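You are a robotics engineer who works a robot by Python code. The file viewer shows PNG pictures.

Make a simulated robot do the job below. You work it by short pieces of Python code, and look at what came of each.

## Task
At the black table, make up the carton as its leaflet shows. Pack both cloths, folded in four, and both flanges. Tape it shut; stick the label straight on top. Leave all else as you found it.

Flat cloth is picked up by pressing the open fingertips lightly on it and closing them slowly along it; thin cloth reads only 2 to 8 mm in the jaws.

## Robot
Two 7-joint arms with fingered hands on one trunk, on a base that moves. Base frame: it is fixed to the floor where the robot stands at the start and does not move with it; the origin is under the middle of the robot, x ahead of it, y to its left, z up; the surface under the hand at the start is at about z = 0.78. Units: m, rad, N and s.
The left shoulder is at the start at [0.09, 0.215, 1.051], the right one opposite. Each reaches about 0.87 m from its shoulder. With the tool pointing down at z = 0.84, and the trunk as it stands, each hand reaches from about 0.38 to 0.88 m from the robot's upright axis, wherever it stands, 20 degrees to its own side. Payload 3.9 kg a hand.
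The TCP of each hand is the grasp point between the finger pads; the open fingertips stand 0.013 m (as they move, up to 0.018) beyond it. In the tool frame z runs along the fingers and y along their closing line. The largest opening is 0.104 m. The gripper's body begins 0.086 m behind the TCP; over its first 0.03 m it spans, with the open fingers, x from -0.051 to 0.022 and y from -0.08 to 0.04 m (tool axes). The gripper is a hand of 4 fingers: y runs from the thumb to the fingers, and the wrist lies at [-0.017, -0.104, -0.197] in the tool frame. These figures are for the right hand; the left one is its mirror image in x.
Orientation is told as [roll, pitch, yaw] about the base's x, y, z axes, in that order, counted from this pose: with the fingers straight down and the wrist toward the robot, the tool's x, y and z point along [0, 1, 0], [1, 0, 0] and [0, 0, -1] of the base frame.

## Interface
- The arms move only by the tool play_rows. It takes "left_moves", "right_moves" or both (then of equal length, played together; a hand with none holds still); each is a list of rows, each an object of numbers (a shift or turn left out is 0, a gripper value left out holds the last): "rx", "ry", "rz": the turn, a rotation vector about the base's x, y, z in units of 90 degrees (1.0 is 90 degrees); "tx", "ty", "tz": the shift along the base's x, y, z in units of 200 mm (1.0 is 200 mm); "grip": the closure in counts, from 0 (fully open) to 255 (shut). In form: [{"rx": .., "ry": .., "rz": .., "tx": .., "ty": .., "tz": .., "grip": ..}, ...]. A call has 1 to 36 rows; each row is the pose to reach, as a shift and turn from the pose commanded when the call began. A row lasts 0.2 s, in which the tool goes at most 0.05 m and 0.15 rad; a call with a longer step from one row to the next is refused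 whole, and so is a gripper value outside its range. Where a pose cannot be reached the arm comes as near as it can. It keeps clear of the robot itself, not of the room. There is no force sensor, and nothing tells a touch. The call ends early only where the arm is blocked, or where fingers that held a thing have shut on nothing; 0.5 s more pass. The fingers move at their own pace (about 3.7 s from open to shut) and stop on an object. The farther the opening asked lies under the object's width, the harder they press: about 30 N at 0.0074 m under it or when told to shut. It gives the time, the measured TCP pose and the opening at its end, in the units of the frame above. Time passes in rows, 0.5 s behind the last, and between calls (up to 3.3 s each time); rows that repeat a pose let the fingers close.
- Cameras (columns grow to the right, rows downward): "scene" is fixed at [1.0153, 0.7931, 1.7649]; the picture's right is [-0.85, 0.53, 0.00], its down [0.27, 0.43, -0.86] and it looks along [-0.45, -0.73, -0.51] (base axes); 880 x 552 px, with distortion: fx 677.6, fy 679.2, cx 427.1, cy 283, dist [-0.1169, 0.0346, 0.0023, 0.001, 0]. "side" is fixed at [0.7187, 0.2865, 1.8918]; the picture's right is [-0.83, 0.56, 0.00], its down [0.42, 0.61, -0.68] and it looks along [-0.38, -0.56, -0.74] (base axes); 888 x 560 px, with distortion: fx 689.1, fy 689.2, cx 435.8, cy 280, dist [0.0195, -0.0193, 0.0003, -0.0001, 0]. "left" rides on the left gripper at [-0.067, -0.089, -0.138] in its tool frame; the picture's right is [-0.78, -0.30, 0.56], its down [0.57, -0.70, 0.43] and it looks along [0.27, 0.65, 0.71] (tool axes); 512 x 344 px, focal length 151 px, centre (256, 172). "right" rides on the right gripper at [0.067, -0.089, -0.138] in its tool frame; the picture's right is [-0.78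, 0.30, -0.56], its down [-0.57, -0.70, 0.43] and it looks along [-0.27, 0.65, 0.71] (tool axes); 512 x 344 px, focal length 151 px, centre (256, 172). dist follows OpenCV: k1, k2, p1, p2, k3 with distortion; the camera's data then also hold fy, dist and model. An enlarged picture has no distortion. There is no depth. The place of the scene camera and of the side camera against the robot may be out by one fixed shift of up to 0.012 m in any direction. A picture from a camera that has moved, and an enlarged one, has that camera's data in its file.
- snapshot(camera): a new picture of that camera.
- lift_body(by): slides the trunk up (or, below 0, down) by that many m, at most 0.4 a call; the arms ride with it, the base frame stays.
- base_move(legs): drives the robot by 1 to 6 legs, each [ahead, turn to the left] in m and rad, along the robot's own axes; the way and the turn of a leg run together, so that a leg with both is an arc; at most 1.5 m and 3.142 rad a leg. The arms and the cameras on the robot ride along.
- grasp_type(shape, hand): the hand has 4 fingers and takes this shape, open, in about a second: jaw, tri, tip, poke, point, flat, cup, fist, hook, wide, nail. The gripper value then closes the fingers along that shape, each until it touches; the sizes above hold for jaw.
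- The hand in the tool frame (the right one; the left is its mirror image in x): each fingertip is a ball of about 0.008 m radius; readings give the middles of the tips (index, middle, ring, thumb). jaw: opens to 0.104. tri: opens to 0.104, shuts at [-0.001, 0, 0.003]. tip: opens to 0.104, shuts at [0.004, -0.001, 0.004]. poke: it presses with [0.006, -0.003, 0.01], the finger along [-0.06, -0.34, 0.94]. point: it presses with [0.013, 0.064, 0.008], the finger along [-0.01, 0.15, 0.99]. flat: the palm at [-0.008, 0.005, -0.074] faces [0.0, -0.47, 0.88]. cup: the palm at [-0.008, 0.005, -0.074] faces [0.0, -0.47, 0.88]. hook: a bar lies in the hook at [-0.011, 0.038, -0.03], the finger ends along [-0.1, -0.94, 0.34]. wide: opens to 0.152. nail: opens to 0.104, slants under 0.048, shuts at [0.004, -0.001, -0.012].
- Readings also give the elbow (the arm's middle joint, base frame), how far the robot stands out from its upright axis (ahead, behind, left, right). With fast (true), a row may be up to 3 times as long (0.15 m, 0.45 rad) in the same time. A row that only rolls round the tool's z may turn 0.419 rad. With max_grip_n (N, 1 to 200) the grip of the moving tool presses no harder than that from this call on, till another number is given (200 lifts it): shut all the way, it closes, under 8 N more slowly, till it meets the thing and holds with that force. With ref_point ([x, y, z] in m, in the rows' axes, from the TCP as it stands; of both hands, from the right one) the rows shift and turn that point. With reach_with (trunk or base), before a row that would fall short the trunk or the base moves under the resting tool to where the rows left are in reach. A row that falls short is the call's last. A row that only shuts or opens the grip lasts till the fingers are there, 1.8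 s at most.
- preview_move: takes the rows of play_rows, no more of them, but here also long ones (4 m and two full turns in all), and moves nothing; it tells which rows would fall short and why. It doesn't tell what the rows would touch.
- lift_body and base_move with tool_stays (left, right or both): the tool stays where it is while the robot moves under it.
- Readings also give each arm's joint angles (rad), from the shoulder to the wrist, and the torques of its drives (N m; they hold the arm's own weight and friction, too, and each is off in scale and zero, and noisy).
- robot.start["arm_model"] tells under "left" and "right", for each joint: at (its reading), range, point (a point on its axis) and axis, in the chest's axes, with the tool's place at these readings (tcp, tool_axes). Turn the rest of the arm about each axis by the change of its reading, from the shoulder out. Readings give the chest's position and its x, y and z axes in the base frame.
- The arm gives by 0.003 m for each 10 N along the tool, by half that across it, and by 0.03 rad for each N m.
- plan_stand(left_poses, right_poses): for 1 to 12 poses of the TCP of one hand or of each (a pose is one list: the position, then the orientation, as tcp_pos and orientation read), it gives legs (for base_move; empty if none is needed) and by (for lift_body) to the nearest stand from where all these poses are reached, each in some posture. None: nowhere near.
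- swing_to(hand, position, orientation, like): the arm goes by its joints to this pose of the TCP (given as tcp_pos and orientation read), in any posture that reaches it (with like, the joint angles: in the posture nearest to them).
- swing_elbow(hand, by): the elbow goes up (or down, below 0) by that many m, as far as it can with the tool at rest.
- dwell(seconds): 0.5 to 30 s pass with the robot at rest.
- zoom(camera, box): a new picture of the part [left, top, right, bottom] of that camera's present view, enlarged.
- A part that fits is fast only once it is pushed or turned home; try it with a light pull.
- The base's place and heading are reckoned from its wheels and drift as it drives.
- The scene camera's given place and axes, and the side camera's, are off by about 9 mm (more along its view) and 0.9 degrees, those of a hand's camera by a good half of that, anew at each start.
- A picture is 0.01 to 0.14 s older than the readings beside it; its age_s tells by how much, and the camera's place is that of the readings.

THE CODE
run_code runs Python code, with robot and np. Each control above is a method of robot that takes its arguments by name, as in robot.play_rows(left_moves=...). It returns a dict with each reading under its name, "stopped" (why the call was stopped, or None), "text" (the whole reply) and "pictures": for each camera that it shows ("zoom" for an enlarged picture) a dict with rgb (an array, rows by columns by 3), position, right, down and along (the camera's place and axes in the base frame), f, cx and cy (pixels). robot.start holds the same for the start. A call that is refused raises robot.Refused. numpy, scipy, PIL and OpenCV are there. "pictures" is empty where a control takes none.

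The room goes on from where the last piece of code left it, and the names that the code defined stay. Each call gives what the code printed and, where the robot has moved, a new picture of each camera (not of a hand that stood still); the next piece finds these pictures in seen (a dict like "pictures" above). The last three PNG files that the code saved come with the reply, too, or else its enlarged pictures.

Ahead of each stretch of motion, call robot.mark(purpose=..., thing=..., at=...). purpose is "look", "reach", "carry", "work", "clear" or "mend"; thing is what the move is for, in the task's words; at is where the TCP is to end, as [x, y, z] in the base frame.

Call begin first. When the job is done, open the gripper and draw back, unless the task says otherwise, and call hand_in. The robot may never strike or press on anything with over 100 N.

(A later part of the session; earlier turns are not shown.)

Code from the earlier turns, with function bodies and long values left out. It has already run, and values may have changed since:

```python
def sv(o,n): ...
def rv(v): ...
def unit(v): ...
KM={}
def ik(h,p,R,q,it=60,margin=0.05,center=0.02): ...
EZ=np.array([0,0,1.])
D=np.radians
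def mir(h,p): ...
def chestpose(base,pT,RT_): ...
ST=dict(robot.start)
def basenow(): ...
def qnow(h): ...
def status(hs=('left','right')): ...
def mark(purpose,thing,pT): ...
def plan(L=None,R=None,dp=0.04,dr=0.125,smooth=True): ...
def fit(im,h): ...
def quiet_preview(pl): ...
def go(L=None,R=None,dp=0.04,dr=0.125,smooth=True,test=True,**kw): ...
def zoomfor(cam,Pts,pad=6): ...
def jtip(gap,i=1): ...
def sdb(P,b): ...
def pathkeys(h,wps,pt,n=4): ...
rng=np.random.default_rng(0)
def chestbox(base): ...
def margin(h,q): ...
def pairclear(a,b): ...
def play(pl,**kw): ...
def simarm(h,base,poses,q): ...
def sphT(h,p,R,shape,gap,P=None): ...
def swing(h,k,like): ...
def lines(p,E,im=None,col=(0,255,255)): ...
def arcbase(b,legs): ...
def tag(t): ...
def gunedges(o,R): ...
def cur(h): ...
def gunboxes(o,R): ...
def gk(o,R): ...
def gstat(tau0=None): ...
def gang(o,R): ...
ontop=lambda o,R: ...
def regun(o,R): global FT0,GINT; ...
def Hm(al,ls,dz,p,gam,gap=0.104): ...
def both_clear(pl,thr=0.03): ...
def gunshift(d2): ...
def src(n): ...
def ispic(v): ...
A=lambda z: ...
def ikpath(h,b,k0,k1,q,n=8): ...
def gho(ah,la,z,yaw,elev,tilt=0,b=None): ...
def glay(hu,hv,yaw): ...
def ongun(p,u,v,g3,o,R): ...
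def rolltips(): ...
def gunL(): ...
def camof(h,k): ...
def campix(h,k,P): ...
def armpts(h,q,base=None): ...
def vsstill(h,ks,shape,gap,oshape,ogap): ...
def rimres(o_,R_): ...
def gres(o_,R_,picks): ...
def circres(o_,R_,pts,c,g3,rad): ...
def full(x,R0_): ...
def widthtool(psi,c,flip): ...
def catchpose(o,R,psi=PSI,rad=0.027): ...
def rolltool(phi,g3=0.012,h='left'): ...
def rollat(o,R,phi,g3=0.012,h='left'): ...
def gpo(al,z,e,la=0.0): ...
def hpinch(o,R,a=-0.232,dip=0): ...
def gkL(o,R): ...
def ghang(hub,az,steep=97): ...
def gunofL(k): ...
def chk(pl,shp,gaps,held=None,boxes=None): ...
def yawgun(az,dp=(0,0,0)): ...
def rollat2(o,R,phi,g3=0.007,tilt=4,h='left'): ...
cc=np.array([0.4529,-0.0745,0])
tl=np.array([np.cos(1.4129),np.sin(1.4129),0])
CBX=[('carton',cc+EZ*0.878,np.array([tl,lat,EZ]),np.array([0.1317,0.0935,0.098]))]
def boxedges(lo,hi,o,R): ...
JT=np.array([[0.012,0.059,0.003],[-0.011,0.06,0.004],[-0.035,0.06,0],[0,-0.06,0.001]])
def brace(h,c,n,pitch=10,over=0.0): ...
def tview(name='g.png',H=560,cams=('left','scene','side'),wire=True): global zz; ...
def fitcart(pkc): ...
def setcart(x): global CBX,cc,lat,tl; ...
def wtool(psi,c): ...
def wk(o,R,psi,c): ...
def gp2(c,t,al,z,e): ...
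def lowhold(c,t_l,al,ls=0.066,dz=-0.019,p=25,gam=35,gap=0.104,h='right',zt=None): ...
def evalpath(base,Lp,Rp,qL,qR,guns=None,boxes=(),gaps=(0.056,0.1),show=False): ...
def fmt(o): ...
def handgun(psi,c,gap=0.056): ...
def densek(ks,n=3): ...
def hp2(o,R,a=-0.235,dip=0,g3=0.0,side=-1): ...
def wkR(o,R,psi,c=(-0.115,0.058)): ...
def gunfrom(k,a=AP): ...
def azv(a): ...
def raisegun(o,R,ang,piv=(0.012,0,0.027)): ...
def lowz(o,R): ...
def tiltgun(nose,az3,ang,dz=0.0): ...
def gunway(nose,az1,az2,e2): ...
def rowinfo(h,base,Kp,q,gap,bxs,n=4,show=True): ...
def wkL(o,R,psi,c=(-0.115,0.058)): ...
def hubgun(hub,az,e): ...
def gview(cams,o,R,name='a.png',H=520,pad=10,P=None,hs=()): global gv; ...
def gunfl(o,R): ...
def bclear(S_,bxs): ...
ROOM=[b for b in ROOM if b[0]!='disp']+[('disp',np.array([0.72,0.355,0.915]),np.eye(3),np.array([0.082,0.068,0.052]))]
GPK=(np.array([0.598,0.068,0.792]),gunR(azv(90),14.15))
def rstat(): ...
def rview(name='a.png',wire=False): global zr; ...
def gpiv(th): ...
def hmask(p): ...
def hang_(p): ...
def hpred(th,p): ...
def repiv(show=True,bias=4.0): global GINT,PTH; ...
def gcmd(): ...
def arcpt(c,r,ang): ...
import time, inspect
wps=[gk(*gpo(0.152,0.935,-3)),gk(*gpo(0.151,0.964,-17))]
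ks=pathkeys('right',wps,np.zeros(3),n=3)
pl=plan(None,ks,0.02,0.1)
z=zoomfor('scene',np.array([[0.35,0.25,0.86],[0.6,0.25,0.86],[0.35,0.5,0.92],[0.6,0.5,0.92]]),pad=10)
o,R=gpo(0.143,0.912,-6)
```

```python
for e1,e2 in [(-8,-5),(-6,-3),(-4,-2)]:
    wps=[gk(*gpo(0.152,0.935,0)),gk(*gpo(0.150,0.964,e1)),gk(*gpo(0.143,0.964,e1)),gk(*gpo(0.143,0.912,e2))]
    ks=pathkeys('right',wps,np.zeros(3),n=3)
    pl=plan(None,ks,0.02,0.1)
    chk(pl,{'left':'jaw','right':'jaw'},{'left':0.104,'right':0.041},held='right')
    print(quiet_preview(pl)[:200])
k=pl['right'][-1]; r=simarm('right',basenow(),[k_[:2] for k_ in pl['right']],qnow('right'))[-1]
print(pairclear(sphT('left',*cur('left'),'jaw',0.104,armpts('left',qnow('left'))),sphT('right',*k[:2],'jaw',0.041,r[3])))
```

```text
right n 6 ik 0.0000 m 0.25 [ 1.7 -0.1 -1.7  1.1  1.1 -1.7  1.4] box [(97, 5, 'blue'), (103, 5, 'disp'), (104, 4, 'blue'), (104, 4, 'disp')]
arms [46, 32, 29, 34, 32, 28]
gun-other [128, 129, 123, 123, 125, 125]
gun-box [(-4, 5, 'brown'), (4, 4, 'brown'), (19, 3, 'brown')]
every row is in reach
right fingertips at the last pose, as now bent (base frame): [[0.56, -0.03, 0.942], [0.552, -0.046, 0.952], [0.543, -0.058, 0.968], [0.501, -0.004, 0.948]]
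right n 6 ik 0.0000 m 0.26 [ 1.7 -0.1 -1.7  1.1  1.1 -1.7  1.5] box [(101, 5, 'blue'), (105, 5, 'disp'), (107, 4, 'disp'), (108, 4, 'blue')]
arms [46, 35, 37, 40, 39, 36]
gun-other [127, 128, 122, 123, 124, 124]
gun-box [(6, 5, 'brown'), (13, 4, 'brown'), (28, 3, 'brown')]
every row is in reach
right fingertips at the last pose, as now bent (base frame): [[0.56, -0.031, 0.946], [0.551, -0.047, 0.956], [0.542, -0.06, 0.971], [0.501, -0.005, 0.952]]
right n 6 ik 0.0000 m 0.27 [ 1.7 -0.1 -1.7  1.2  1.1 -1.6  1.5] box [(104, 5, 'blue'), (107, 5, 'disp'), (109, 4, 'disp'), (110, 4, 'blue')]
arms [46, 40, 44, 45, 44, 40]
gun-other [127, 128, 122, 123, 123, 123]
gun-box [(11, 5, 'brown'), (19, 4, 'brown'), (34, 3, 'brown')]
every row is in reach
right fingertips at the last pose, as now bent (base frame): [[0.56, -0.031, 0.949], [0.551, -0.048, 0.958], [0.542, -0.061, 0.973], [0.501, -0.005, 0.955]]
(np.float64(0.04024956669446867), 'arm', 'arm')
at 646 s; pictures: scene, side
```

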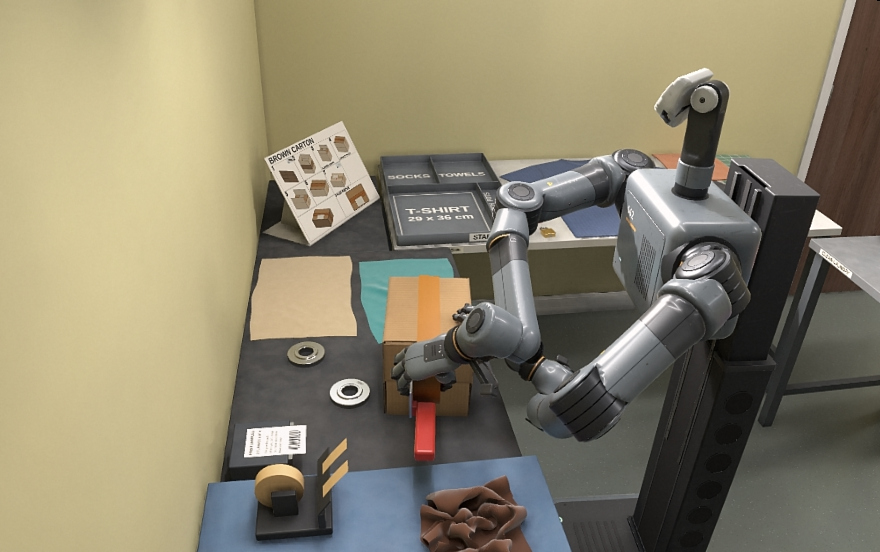

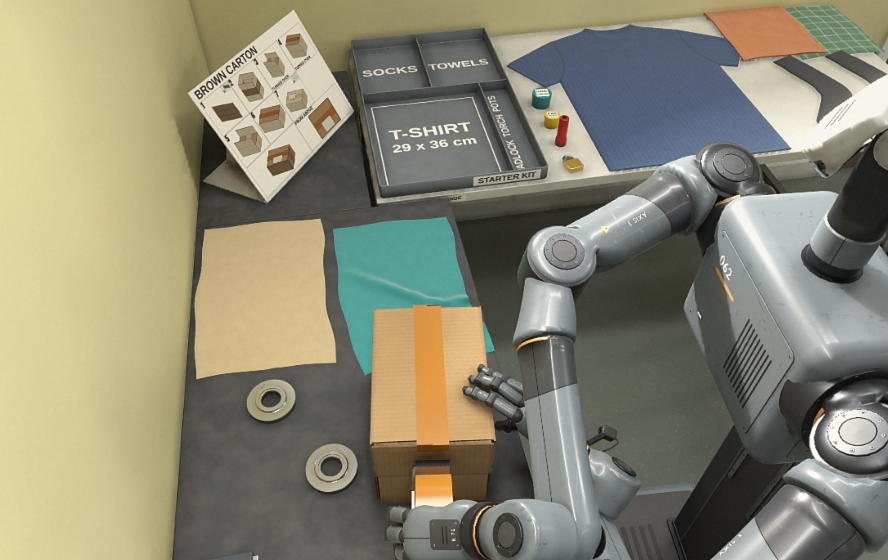

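```python
wps=[gk(*gpo(0.152,0.935,0)),gk(*gpo(0.151,0.967,-9))]
ks=pathkeys('right',wps,np.zeros(3),n=3)
mark('mend','tape tail on the left end wall',wps[-1][0])
go(None,ks,0.02,0.1)
repiv(bias=2.5); print(gcmd()); tR0=np.array(ST['right_joint torques']); rstat(); rview()
```

```text
right hand would fall short: row 3 (row 3: the arm would meet the robot's body; short by 0.006 m and 0.07 rad; no clear posture reaches the last pose from here; it does with the tool turned by [0.227, -0.14, 0.0] rad about the base axes; with reach_with the robot looks for a place from which the rows are in reach)
right fingertips at the last pose, as now bent (base frame): [[0.565, -0.022, 0.987], [0.557, -0.037, 0.999], [0.549, -0.048, 1.015], [0.506, 0.005, 0.994]]
Traceback (most recent call last):
  File "code393", line 4, in <module>
    go(None,ks,0.02,0.1)
    ~~^^^^^^^^^^^^^^^^^^
  File "code38", line 24, in go
    if not t.startswith('every row is in reach'): print(t); raise RuntimeError('preview failed')
                                                            ^^^^^^^^^^^^^^^^^^^^^^^^^^^^^^^^^^^^
RuntimeError: preview failed
at 646 s; pictures: scene, side
```

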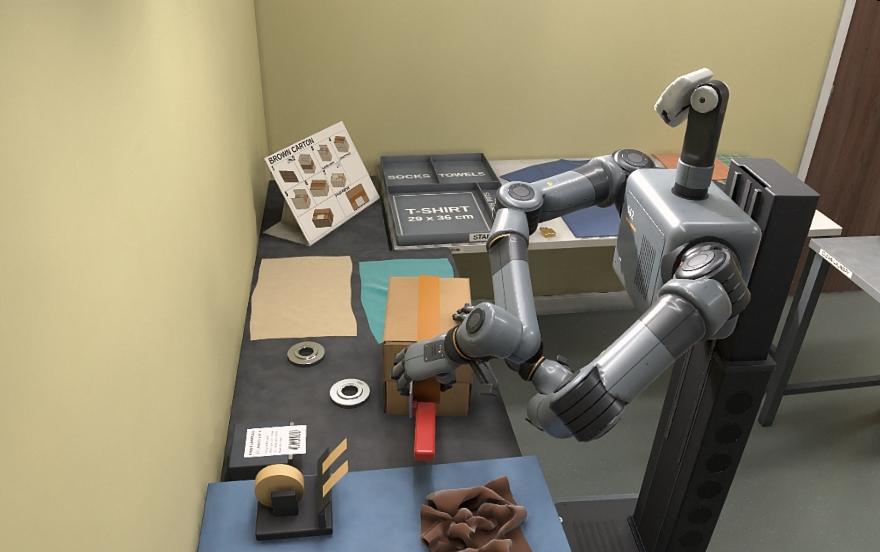

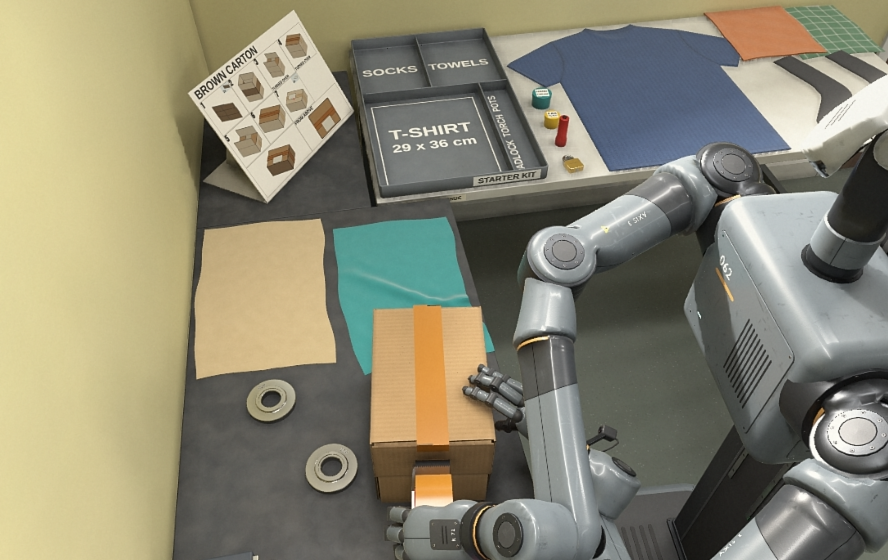

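```python
wps=[gk(*gpo(0.151,0.935,0)),gk(*gpo(0.1495,0.965,-7))]
ks=pathkeys('right',wps,np.zeros(3),n=3)
go(None,ks,0.02,0.1)
repiv(bias=2.5); print(gcmd()); tR0=np.array(ST['right_joint torques']); rstat(); rview()
```

```text
pivot 4.8 iou 0.89 elev -4.8
(np.float64(0.15067427723053034), np.float64(0.9598589588064507), np.float64(-4.766911542892958))
roller al,lat,z [ 0.1507 -0.0008  0.9611] F tl,lat,z [0. 0. 0.] gap 0.0409
at 647 s; pictures: scene, right, side, a.png
```

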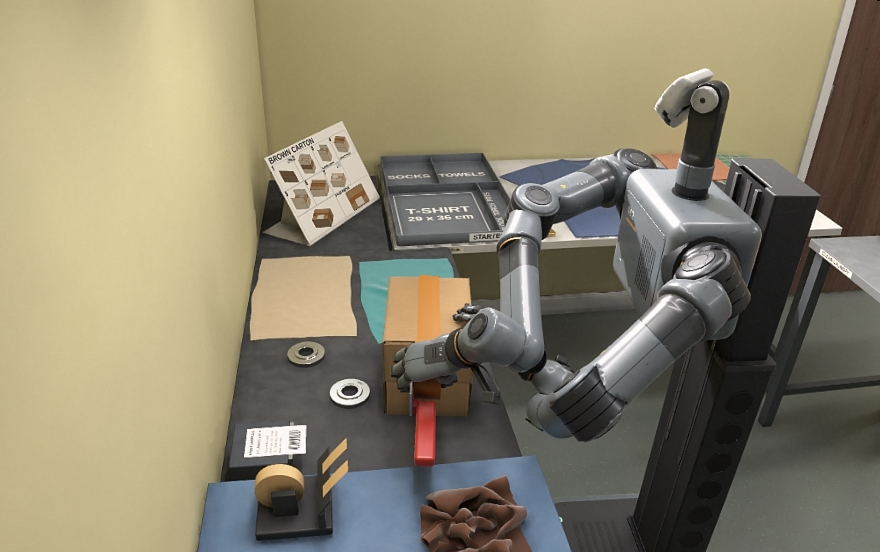

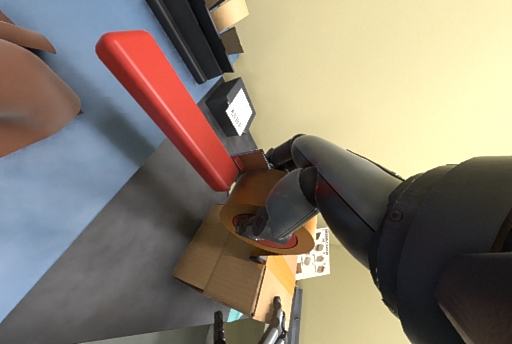

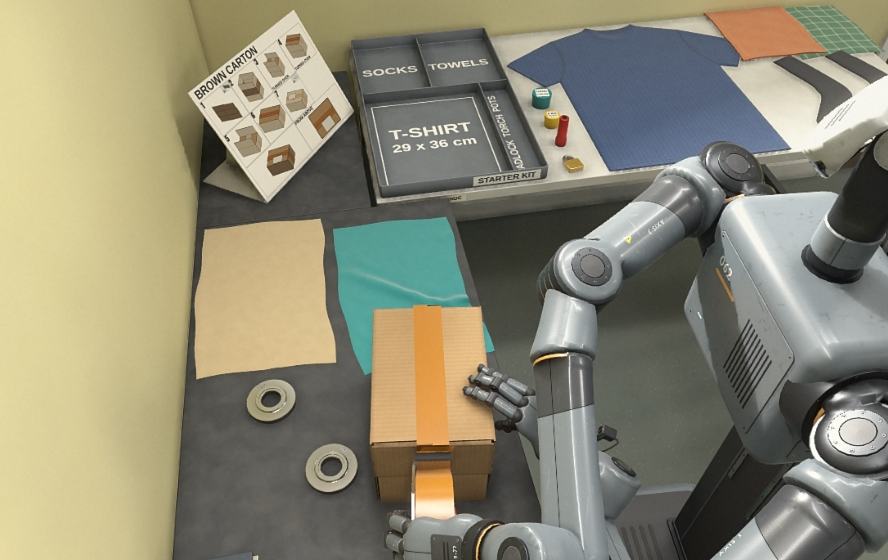

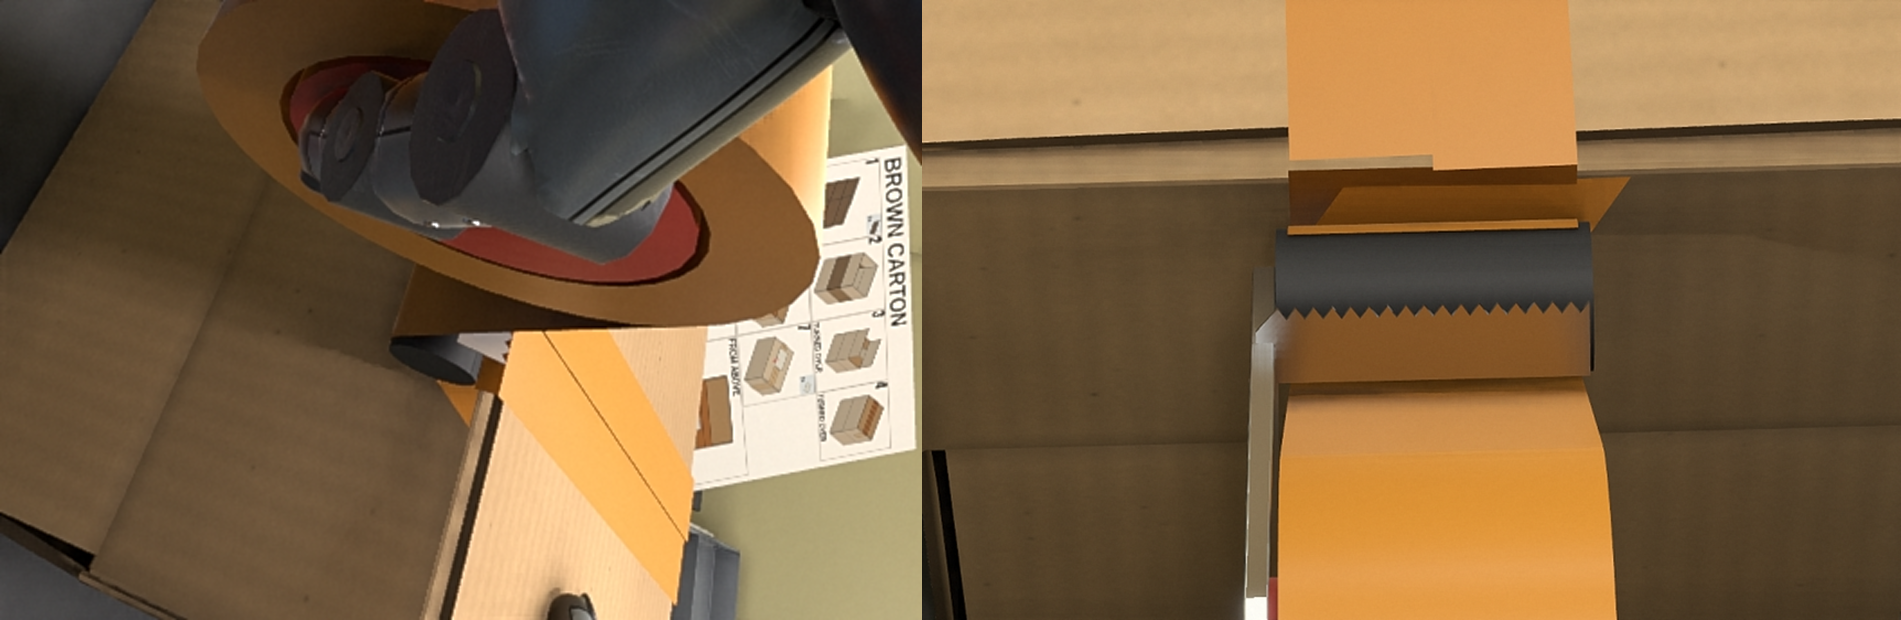

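```python
wps=[gk(*gpo(0.1445,0.966,-5)),gk(*gpo(0.1400,0.966,-6)),gk(*gpo(0.1395,0.945,-6.5))]
ks=pathkeys('right',wps,np.zeros(3),n=2)
go(None,ks,0.006,0.1)
repiv(bias=2.5); print(gcmd()); rstat(); status(); rview()
```

```text
pivot 1.8 iou 0.87 elev -2.8
(np.float64(0.14115549699942997), np.float64(0.9381949351755141), np.float64(-3.518070704749149))
roller al,lat,z [ 0.1449 -0.001   0.9376] F tl,lat,z [-7.2 -0.1 -0.9] gap 0.0409
t 649.0 base [-0.067  0.086 -0.089  1.211]
left tcp [ 0.3567 -0.0282  0.9248] err [-2.4 -1.2 14.2] mm [-1.3 -1.9 -0.2] gap 0.1039 q [ 1.01  0.72 -1.98  1.83 -1.31 -1.35  2.4 ] tau [2.37, 4.72, -5.41, 0.81, 3.04, 3.74, -0.39]
right tcp [0.4932 0.197  0.9782] err [-1.   3.5  1.1] mm [ 0.7 -0.1  0.2] gap 0.0409 q [ 1.74 -0.15 -1.66  1.02  1.12 -1.73  1.35] tau [16.74, 9.42, 5.57, -3.05, -1.49, -2.15, -0.33]
at 649 s; pictures: scene, right, side, a.png
```

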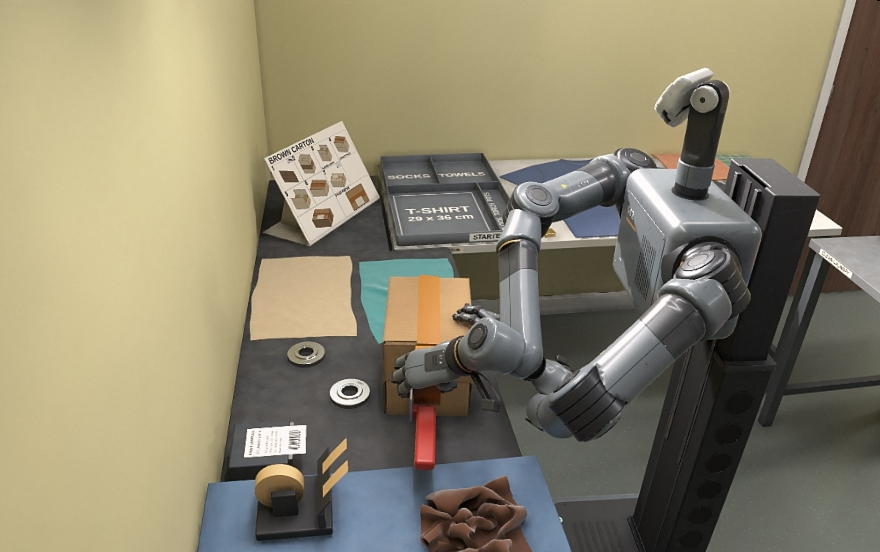

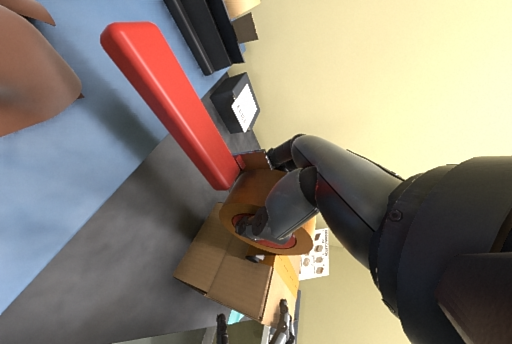

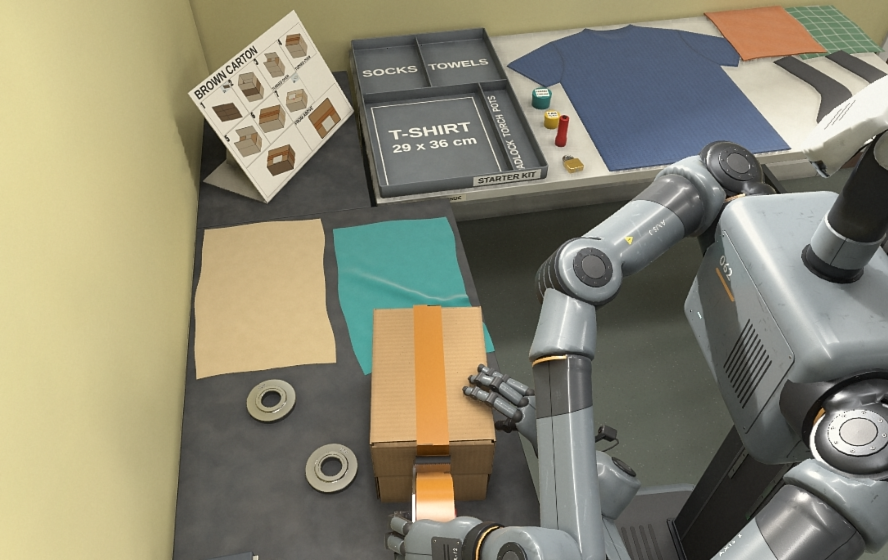

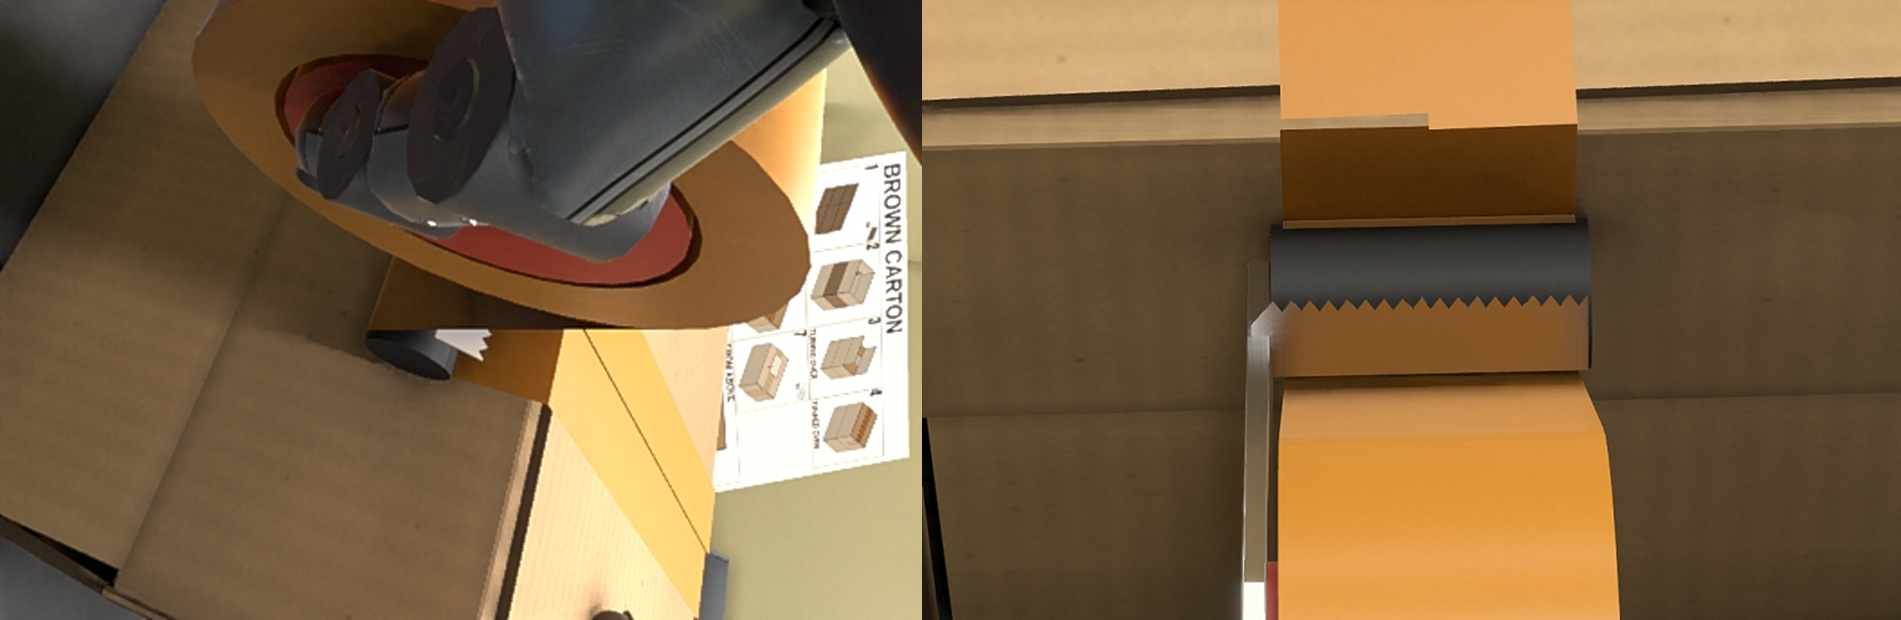

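```python
k=cur('right'); k2=(k[0]+EZ*(-0.030),k[1])
pl=plan(None,[k2],0.010,0.1)
chk(pl,{'left':'jaw','right':'jaw'},{'left':0.104,'right':0.041},held='right')
t=quiet_preview(pl); print(t[:60])
if t.startswith('every'):
    mark('work','tape tail on the left end wall',k2[0]); play(pl)
    repiv(bias=2.5); print(gcmd()); rstat(); rview()
```

```text
right n 3 ik 0.0000 m 0.21 [ 1.7 -0.2 -1.7  1.   1.2 -1.7  1.4] box [(99, 2, 'blue'), (102, 2, 'brown'), (102, 2, 'disp'), (104, 1, 'disp')]
arms [29, 25, 20]
gun-other [122, 123, 123]
gun-box [(-1, 2, 'brown'), (9, 1, 'brown'), (19, 0, 'brown')]
every row is in reach
right fingertips at the last pose, as 
pivot 2.0 iou 0.87 elev -3.0
(np.float64(0.14127140493988244), np.float64(0.9088557130238419), np.float64(-3.7342605365885384))
roller al,lat,z [ 0.145  -0.0003  0.9085] F tl,lat,z [-5.7 -0.5 -0.1] gap 0.0409
at 650 s; pictures: scene, right, side, a.png
```

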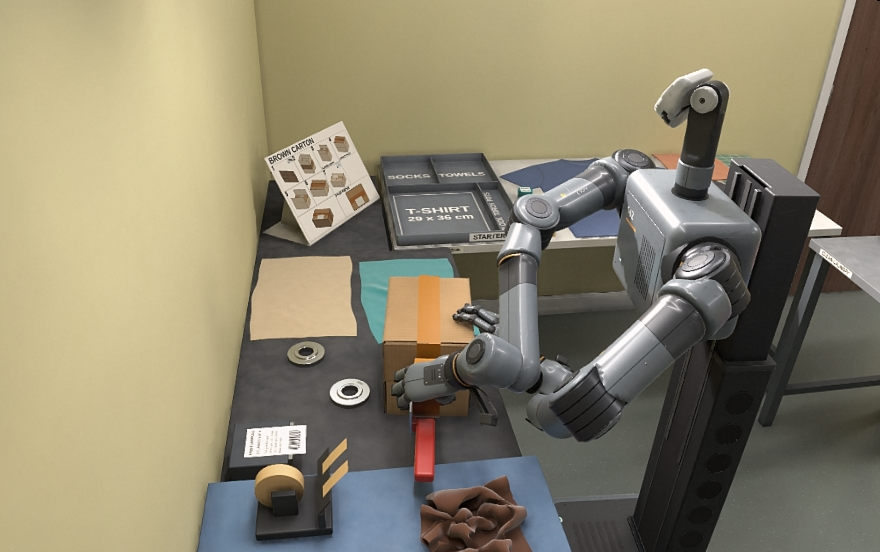

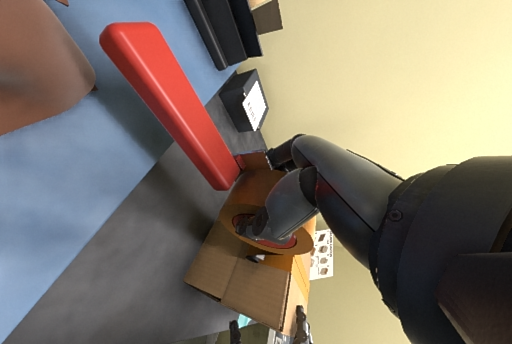

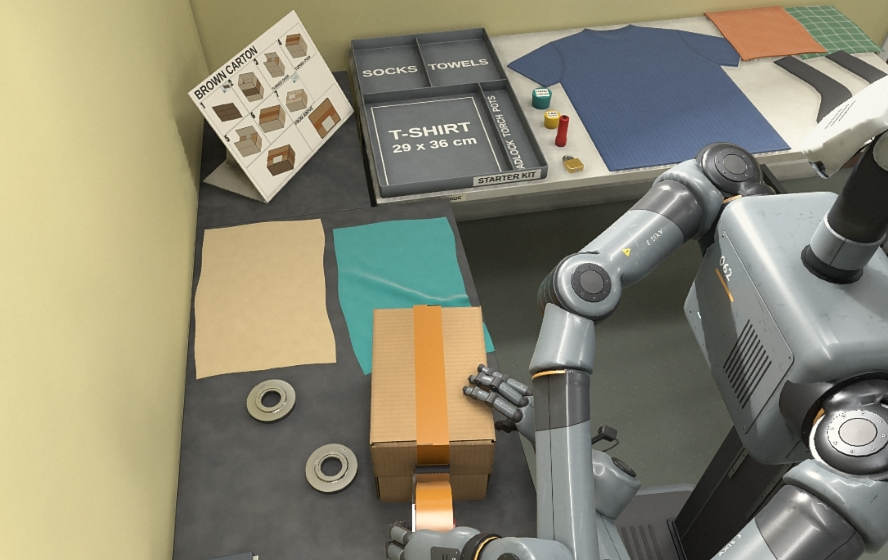

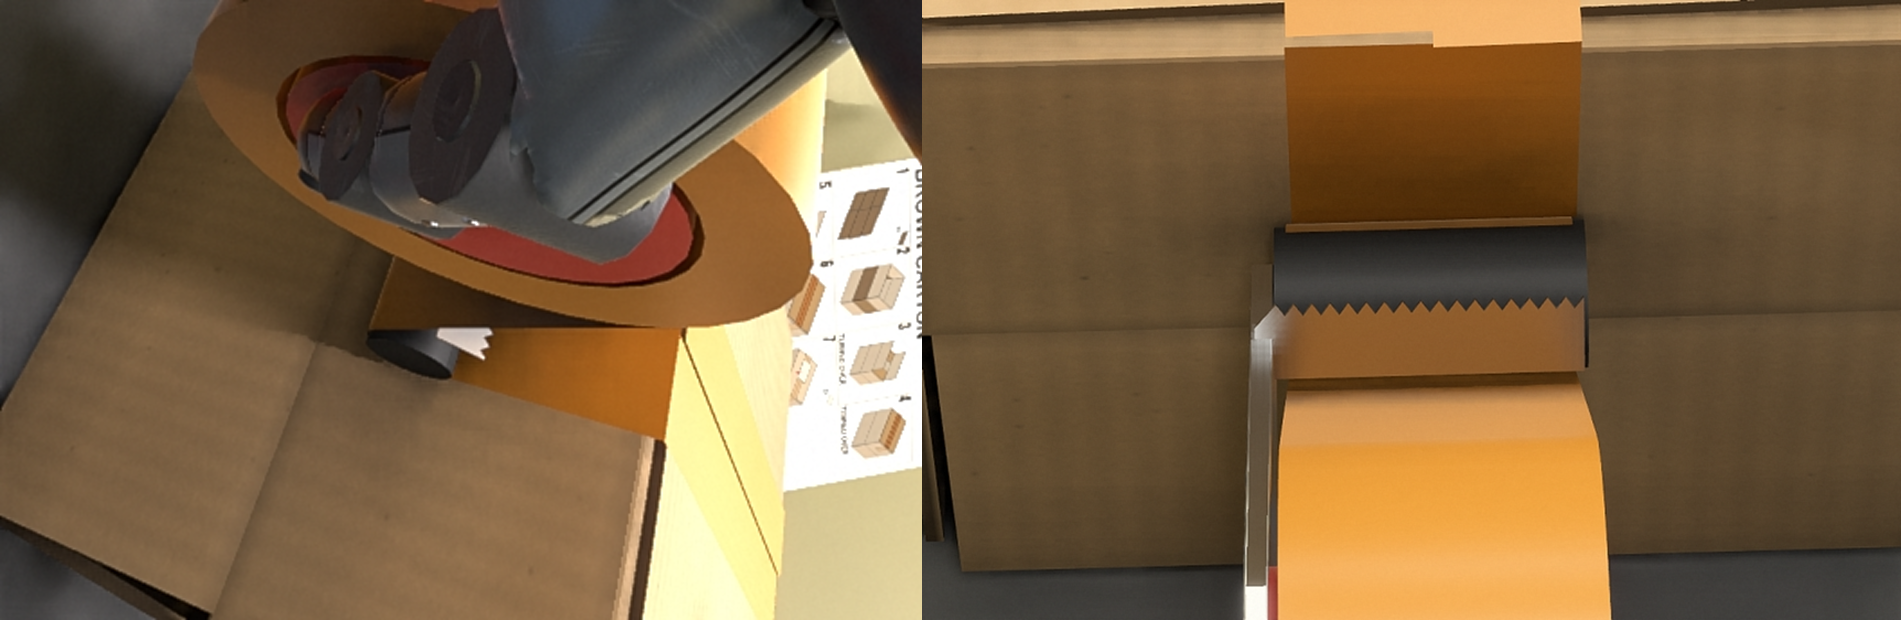

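```python
wps=[gk(*gpo(0.1435,0.909,6)),gk(*gpo(0.146,0.910,22)),gk(*gpo(0.160,0.915,28)),gk(*gpo(0.185,0.94,24))]
ks=pathkeys('right',wps,np.zeros(3),n=3)
pl=plan(None,ks,0.025,0.1)
chk(pl,{'left':'jaw','right':'jaw'},{'left':0.104,'right':0.041},held='right')
t=quiet_preview(pl); print(t[:60])
if t.startswith('every'):
    mark('work','cut the tape',wps[-1][0]); play(pl)
    repiv(bias=2.5); print(gcmd()); rstat(); rview()
print(GPK, [ (j['range']) for j in robot.start['arm_model']['right']['joints']] if 'joints' in robot.start['arm_model']['right'] else robot.start['arm_model']['right'].keys())
```

```text
right n 9 ik 0.0000 m 0.27 [ 1.8  0.3 -1.5  1.5  1.1 -1.5  1.7] box [(102, 0, 'blue'), (105, 0, 'disp'), (112, 1, 'disp'), (113, 0, 'brown')]
arms [28, 50, 73, 86, 97, 108, 113, 101, 96]
gun-other [122, 119, 115, 109, 105, 104, 111, 128, 137]
gun-box [(11, 0, 'brown'), (35, 1, 'brown'), (48, 0, 'blue')]
every row is in reach
right fingertips at the last pose, as 
pivot 4.2 iou 0.86 elev 21.7
(np.float64(0.18150373001150968), np.float64(0.9437835691837332), np.float64(21.742501551911424))
roller al,lat,z [ 0.1805 -0.0013  0.9441] F tl,lat,z [ 3.3 -2.4  4.2] gap 0.0409
(array([0.598, 0.068, 0.792]), array([[-0.    , -0.    , -1.    ],
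       [-0.9697, -0.2445,  0.    ],
       [-0.2445,  0.9697, -0.    ]])) dict_keys(['at', 'range', 'point', 'axis', 'slides', 'tcp', 'tool_axes'])
at 652 s; pictures: scene, right, side, a.png
```

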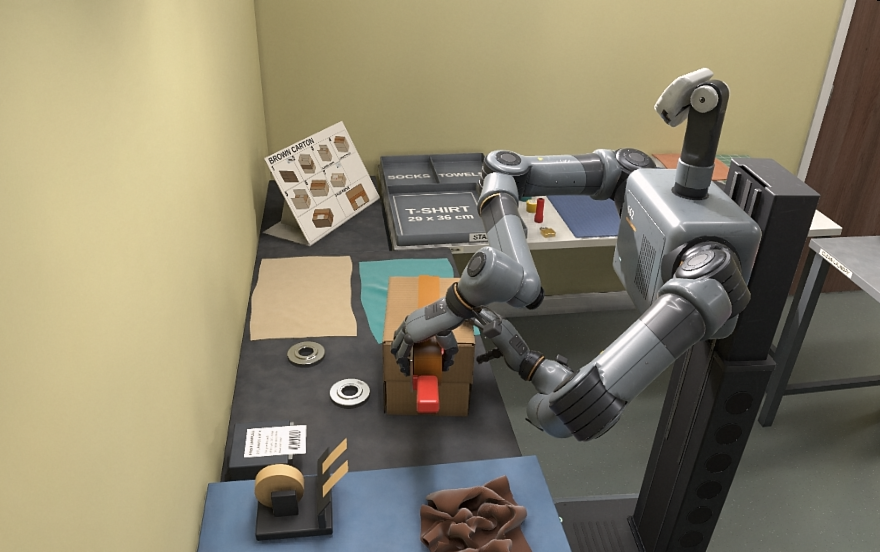

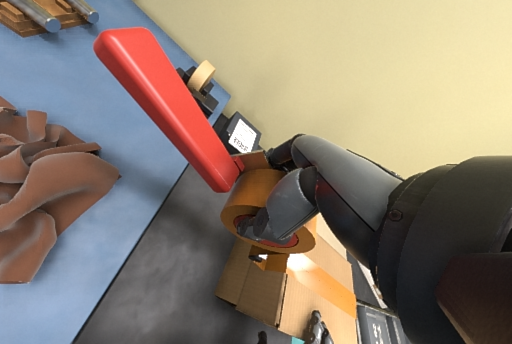

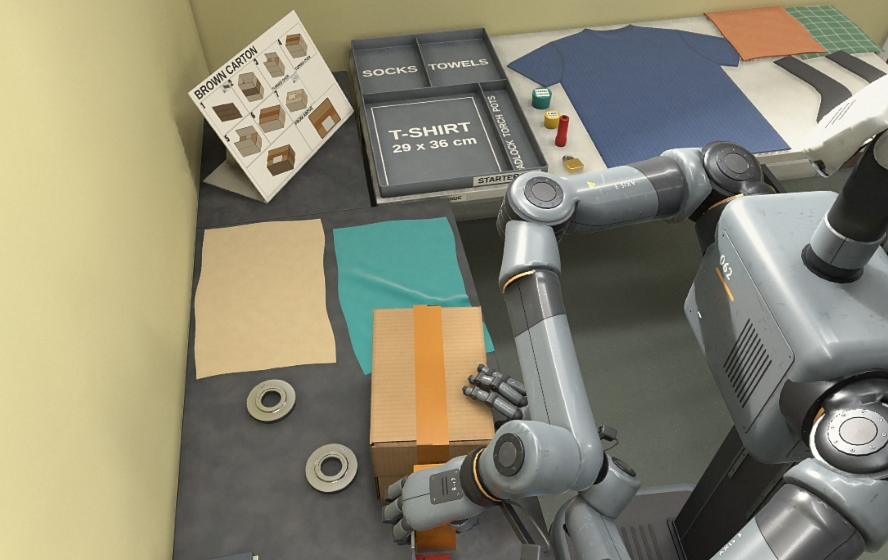

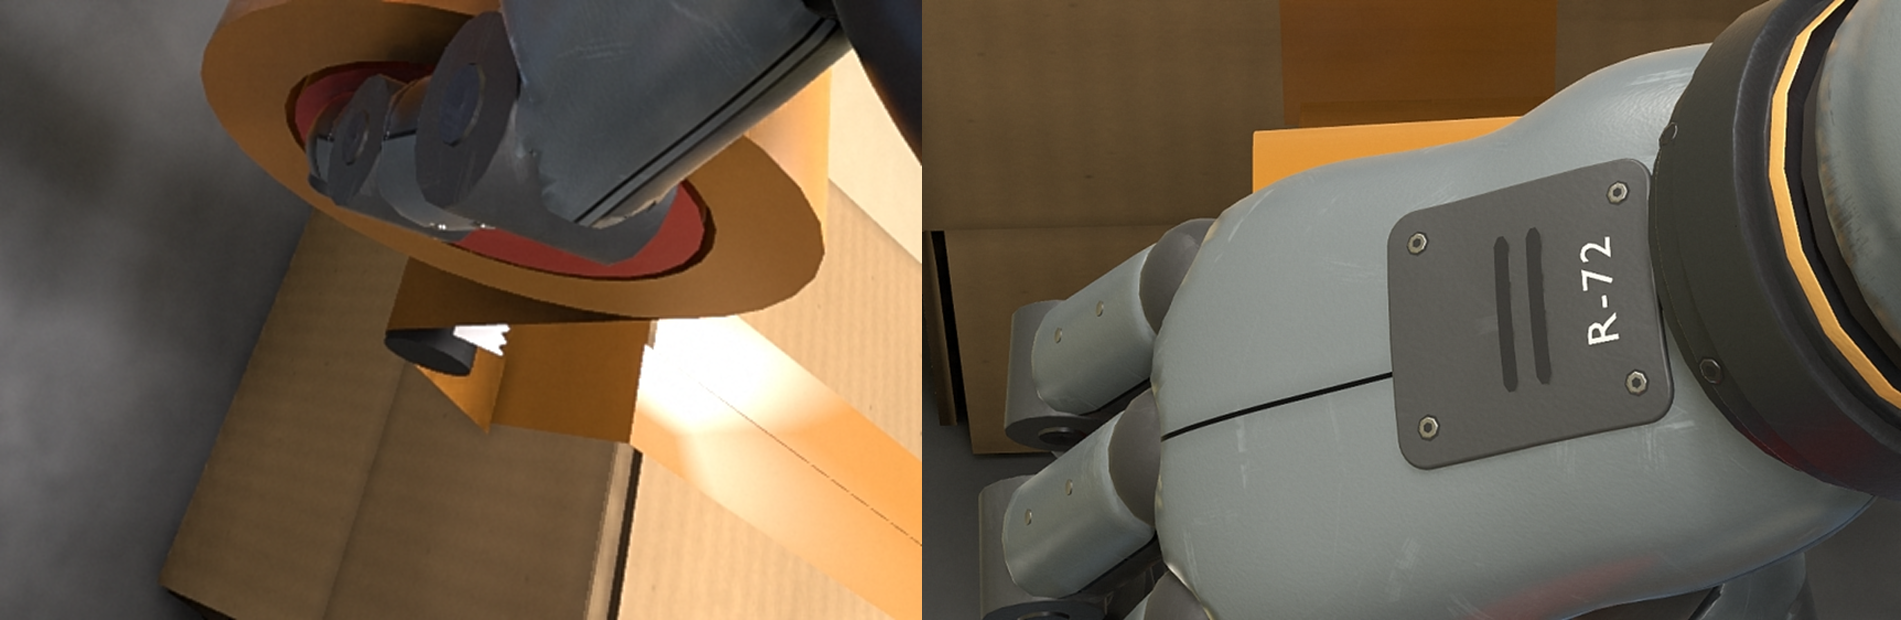

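```python
print(np.round(KM['right']['lim'],2).T, np.round(KM['left']['lim'],2).T); print([ (b[0],) for b in ROOM]); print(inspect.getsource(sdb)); print(ROOM[0]); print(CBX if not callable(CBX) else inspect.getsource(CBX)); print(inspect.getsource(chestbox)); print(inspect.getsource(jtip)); print(JT); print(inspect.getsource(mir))
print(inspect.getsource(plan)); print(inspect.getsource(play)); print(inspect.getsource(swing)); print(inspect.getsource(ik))
b0=basenow()
for legs in ([[0.11,0]],[[0.11,D(-15)]],[[0.08,D(-10)]],[[0.05,D(-5)]],[[0.0,0.0]]):
    b=arcbase(b0,legs); keys=[cur('right'),gk(GPK[0]+[-0.05,0.03,0.12],GPK[1]),gk(GPK[0]+[0,0,0.05],GPK[1]),gk(*GPK)]
    for dz in (0,-0.1):
        bb=(b[0],b[1],b[2],b[3]+dz); rs=simarm('right',bb,densek(keys,4),qnow('right'))
        print(np.round(bb,3),'ik %.4f'%max(r[1] for r in rs[4:]),'m %.2f'%min(margin('right',r[0]) for r in rs[4:]),np.round(rs[-1][0],2),np.round(rs[-1][3][3],2))
```

```text
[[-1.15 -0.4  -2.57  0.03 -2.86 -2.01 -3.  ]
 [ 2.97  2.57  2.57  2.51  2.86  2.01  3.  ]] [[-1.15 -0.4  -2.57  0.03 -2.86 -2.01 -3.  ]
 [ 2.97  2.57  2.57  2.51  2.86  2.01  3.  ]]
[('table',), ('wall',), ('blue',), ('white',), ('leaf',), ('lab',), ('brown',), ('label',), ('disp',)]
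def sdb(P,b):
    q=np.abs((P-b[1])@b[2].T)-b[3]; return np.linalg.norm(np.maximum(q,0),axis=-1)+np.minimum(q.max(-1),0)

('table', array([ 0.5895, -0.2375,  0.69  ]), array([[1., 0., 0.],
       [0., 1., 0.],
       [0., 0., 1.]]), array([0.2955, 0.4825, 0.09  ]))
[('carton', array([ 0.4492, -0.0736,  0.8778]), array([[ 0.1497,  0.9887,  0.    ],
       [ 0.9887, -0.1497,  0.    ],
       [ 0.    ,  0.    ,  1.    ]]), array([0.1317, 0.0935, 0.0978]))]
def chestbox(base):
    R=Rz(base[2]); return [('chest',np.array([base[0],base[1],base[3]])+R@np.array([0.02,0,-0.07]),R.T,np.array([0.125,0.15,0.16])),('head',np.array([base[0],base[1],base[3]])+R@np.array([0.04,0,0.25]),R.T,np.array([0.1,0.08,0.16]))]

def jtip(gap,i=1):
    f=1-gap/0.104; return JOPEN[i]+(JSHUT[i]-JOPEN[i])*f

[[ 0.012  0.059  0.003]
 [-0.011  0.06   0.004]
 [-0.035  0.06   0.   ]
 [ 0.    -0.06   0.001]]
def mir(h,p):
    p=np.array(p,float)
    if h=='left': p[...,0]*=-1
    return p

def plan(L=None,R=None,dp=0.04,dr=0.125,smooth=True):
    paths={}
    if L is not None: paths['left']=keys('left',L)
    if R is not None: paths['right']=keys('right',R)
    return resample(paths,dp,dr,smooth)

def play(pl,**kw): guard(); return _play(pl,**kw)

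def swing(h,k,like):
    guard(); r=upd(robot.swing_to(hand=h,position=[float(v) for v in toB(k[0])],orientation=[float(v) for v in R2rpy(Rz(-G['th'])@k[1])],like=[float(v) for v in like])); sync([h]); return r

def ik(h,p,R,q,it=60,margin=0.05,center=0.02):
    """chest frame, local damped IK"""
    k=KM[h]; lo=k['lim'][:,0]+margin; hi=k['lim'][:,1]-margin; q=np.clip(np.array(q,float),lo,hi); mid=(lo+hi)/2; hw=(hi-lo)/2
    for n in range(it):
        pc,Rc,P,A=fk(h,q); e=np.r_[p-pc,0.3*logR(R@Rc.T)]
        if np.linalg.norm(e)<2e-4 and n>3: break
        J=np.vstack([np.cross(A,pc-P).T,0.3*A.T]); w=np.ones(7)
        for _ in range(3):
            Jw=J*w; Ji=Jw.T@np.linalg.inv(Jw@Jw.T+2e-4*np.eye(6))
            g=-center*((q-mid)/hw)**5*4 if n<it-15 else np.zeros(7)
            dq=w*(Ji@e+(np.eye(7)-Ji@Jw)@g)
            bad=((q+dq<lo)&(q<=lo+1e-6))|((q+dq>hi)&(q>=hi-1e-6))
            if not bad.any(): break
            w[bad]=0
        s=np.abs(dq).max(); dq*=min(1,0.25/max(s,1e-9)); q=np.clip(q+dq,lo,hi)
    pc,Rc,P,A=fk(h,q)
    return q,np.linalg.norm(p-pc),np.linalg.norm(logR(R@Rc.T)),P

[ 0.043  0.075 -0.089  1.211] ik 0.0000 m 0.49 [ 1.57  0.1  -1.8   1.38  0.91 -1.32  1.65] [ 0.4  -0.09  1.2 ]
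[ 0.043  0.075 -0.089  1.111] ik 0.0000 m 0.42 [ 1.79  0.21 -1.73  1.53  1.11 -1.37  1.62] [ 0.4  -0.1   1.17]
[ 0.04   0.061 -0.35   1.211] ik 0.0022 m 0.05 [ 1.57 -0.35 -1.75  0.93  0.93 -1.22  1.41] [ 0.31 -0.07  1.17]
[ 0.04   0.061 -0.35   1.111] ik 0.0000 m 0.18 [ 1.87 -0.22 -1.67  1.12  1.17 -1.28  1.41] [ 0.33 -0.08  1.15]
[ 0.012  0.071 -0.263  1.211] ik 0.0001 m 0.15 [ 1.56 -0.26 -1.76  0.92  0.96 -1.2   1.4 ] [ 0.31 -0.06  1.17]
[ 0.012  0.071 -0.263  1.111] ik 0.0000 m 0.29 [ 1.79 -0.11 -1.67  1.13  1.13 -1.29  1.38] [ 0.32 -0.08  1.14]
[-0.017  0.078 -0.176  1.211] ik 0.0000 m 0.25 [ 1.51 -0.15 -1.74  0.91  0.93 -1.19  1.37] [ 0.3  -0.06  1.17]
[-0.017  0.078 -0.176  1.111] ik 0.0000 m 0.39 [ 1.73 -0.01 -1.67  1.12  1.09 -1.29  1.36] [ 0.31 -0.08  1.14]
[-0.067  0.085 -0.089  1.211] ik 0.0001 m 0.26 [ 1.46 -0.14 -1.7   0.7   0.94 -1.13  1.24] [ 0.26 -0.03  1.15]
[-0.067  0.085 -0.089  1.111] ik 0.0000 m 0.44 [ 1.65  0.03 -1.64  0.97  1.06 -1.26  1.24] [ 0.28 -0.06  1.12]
at 652 s; pictures: none, as the robot has not moved
```

```python
def flippose(c0,t0,c1,t1,s,sg,lift=0.065):
    """carton frame (centre of cross-section, R) at stage s; columns tl, lat, z"""
    ang=sg*np.pi*np.clip((s-0.15)/0.7,0,1); w=np.clip((s-0.15)/0.7,0,1)
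    z=0.8778+lift*min(1,s/0.15,(1-s)/0.15)
    t=unit(t0+(t1-t0)*w); c=c0+(c1-c0)*w
    return np.array([c[0],c[1],z]), rv(t*ang)@np.c_[t,np.cross(EZ,t),EZ]
def fliphand(h,spin,pitch,gap,dz=0.045,over=0.0):
    """hand pose in the carton frame (x=tl,y=-lat,z up), tips on the end wall"""
    n=np.array([1.,0,0]) if h=='left' else np.array([-1.,0,0])
    z=-n; y=np.array([0,-np.cos(spin),np.sin(spin)]); R=np.c_[np.cross(y,z),y,z]; R=rv(y*pitch)@R
    T=mir(h,np.array([jtip(gap,i) for i in range(4)]))
    for _ in range(3):
        d=T@R.T@(-n); e=d[:3].max()-d[3]; R=rv(np.cross(R[:,1],n)*e/(gap+0.016))@R
    d=T@R.T@(-n); return (np.array([0,0,dz])+n*(0.1325+d.max()+0.008-over),R)
SS=[0,0.15]+list(np.linspace(0.15,0.85,9)[1:])+[1.0]
def flipkeys(h,par,c0,t0,c1,t1,sg,over=0.0,ss=None,lift=0.065):
    p,R=fliphand(h,*par,over=over); out=[]
    for s in (SS if ss is None else ss):
        c,Rc=flippose(c0,t0,c1,t1,s,sg,lift); out.append((c+Rc@p,Rc@R))
    return out
GPB=gunboxes(*GPK)
def flipscore(h,par,b,c1,t1,sg,nq=3):
    ks=flipkeys(h,par,cc,tl,c1,t1,sg); best=(-9,)
    bx=ROOM+GPB
    hs=min(min((sdb(S[0],b_)-S[1]).min() for b_ in bx) for S in [sphT(h,*k,'jaw',par[2]) for k in ks])
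    if hs<0.008: return (-1+hs,)
    lim=KM[h]['lim']; pc,Rc=chestpose(b,*ks[0])
    for i in range(nq):
        q0=np.array([0.9,0.7,-0.8,1.6,0,0,0])+rng.normal(0,1,7)*[0.3,0.3,0.6,0.2,1.3,0.9,1.8]
        q,ep,er,P=ik(h,pc,Rc,q0,it=50,center=0.04)
        if ep>0.001 or er>0.005: continue
        rs=simarm(h,b,ks,q)
        if max(r[1] for r in rs)>0.001 or max(r[2] for r in rs)>0.01: continue
        m=min(margin(h,r[0]) for r in rs); jump=max(np.abs(a[0]-b_[0]).max() for a,b_ in zip(rs,rs[1:]))
        cl=min(min((sdb(S[0],b_)-S[1]).min() for b_ in bx) for S in [sphT(h,*k,'jaw',par[2],r[3]) for k,r in zip(ks,rs)])
        sc=min(m/0.35,cl/0.03,1.5-jump,1.2)
        if sc>best[0]: best=(sc,round(m,2),round(cl,3),round(jump,2),np.round(rs[0][0],1),np.round(rs[-1][0],1))
    return best
t0_=time.time()
c1=np.array([0.43,-0.075,0]); t1=azv(90)
for b in [tuple(basenow())]:
  for sg in (1,-1):
    for h in ('left','right'):
        res=[]
        for spin in range(0,360,45):
            for pitch in (-25,0,25):
                par=(D(spin),D(pitch),0.06)
                res.append((flipscore(h,par,b,c1,t1,sg),spin,pitch))
        res.sort(key=lambda r:-r[0][0])
        print(np.round(b,2),sg,h); [print('   ',r) for r in res[:3]]
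print(time.time()-t0_)
```

```text
[-0.07  0.08 -0.09  1.21] 1 left
    ((np.float64(-1.0134189733787469),), 0, -25)
    ((np.float64(-1.0254630983835107),), 90, 25)
    ((np.float64(-1.0274581542224446),), 90, 0)
[-0.07  0.08 -0.09  1.21] 1 right
    ((np.float64(-0.9922575109439986),), 0, 25)
    ((np.float64(-0.9990759575583987),), 45, 0)
    ((np.float64(-1.0026901298444137),), 180, -25)
[-0.07  0.08 -0.09  1.21] -1 left
    ((np.float64(-1.026268021774624),), 0, -25)
    ((np.float64(-1.0274581542224446),), 90, 0)
    ((np.float64(-1.0295441512472947),), 90, 25)
[-0.07  0.08 -0.09  1.21] -1 right
    ((np.float64(-0.9990759575583987),), 45, 0)
    ((np.float64(-1.0026901298444137),), 180, -25)
    ((np.float64(-1.0042),), 180, 0)
0.7679042816162109
at 652 s; pictures: none, as the robot has not moved
```

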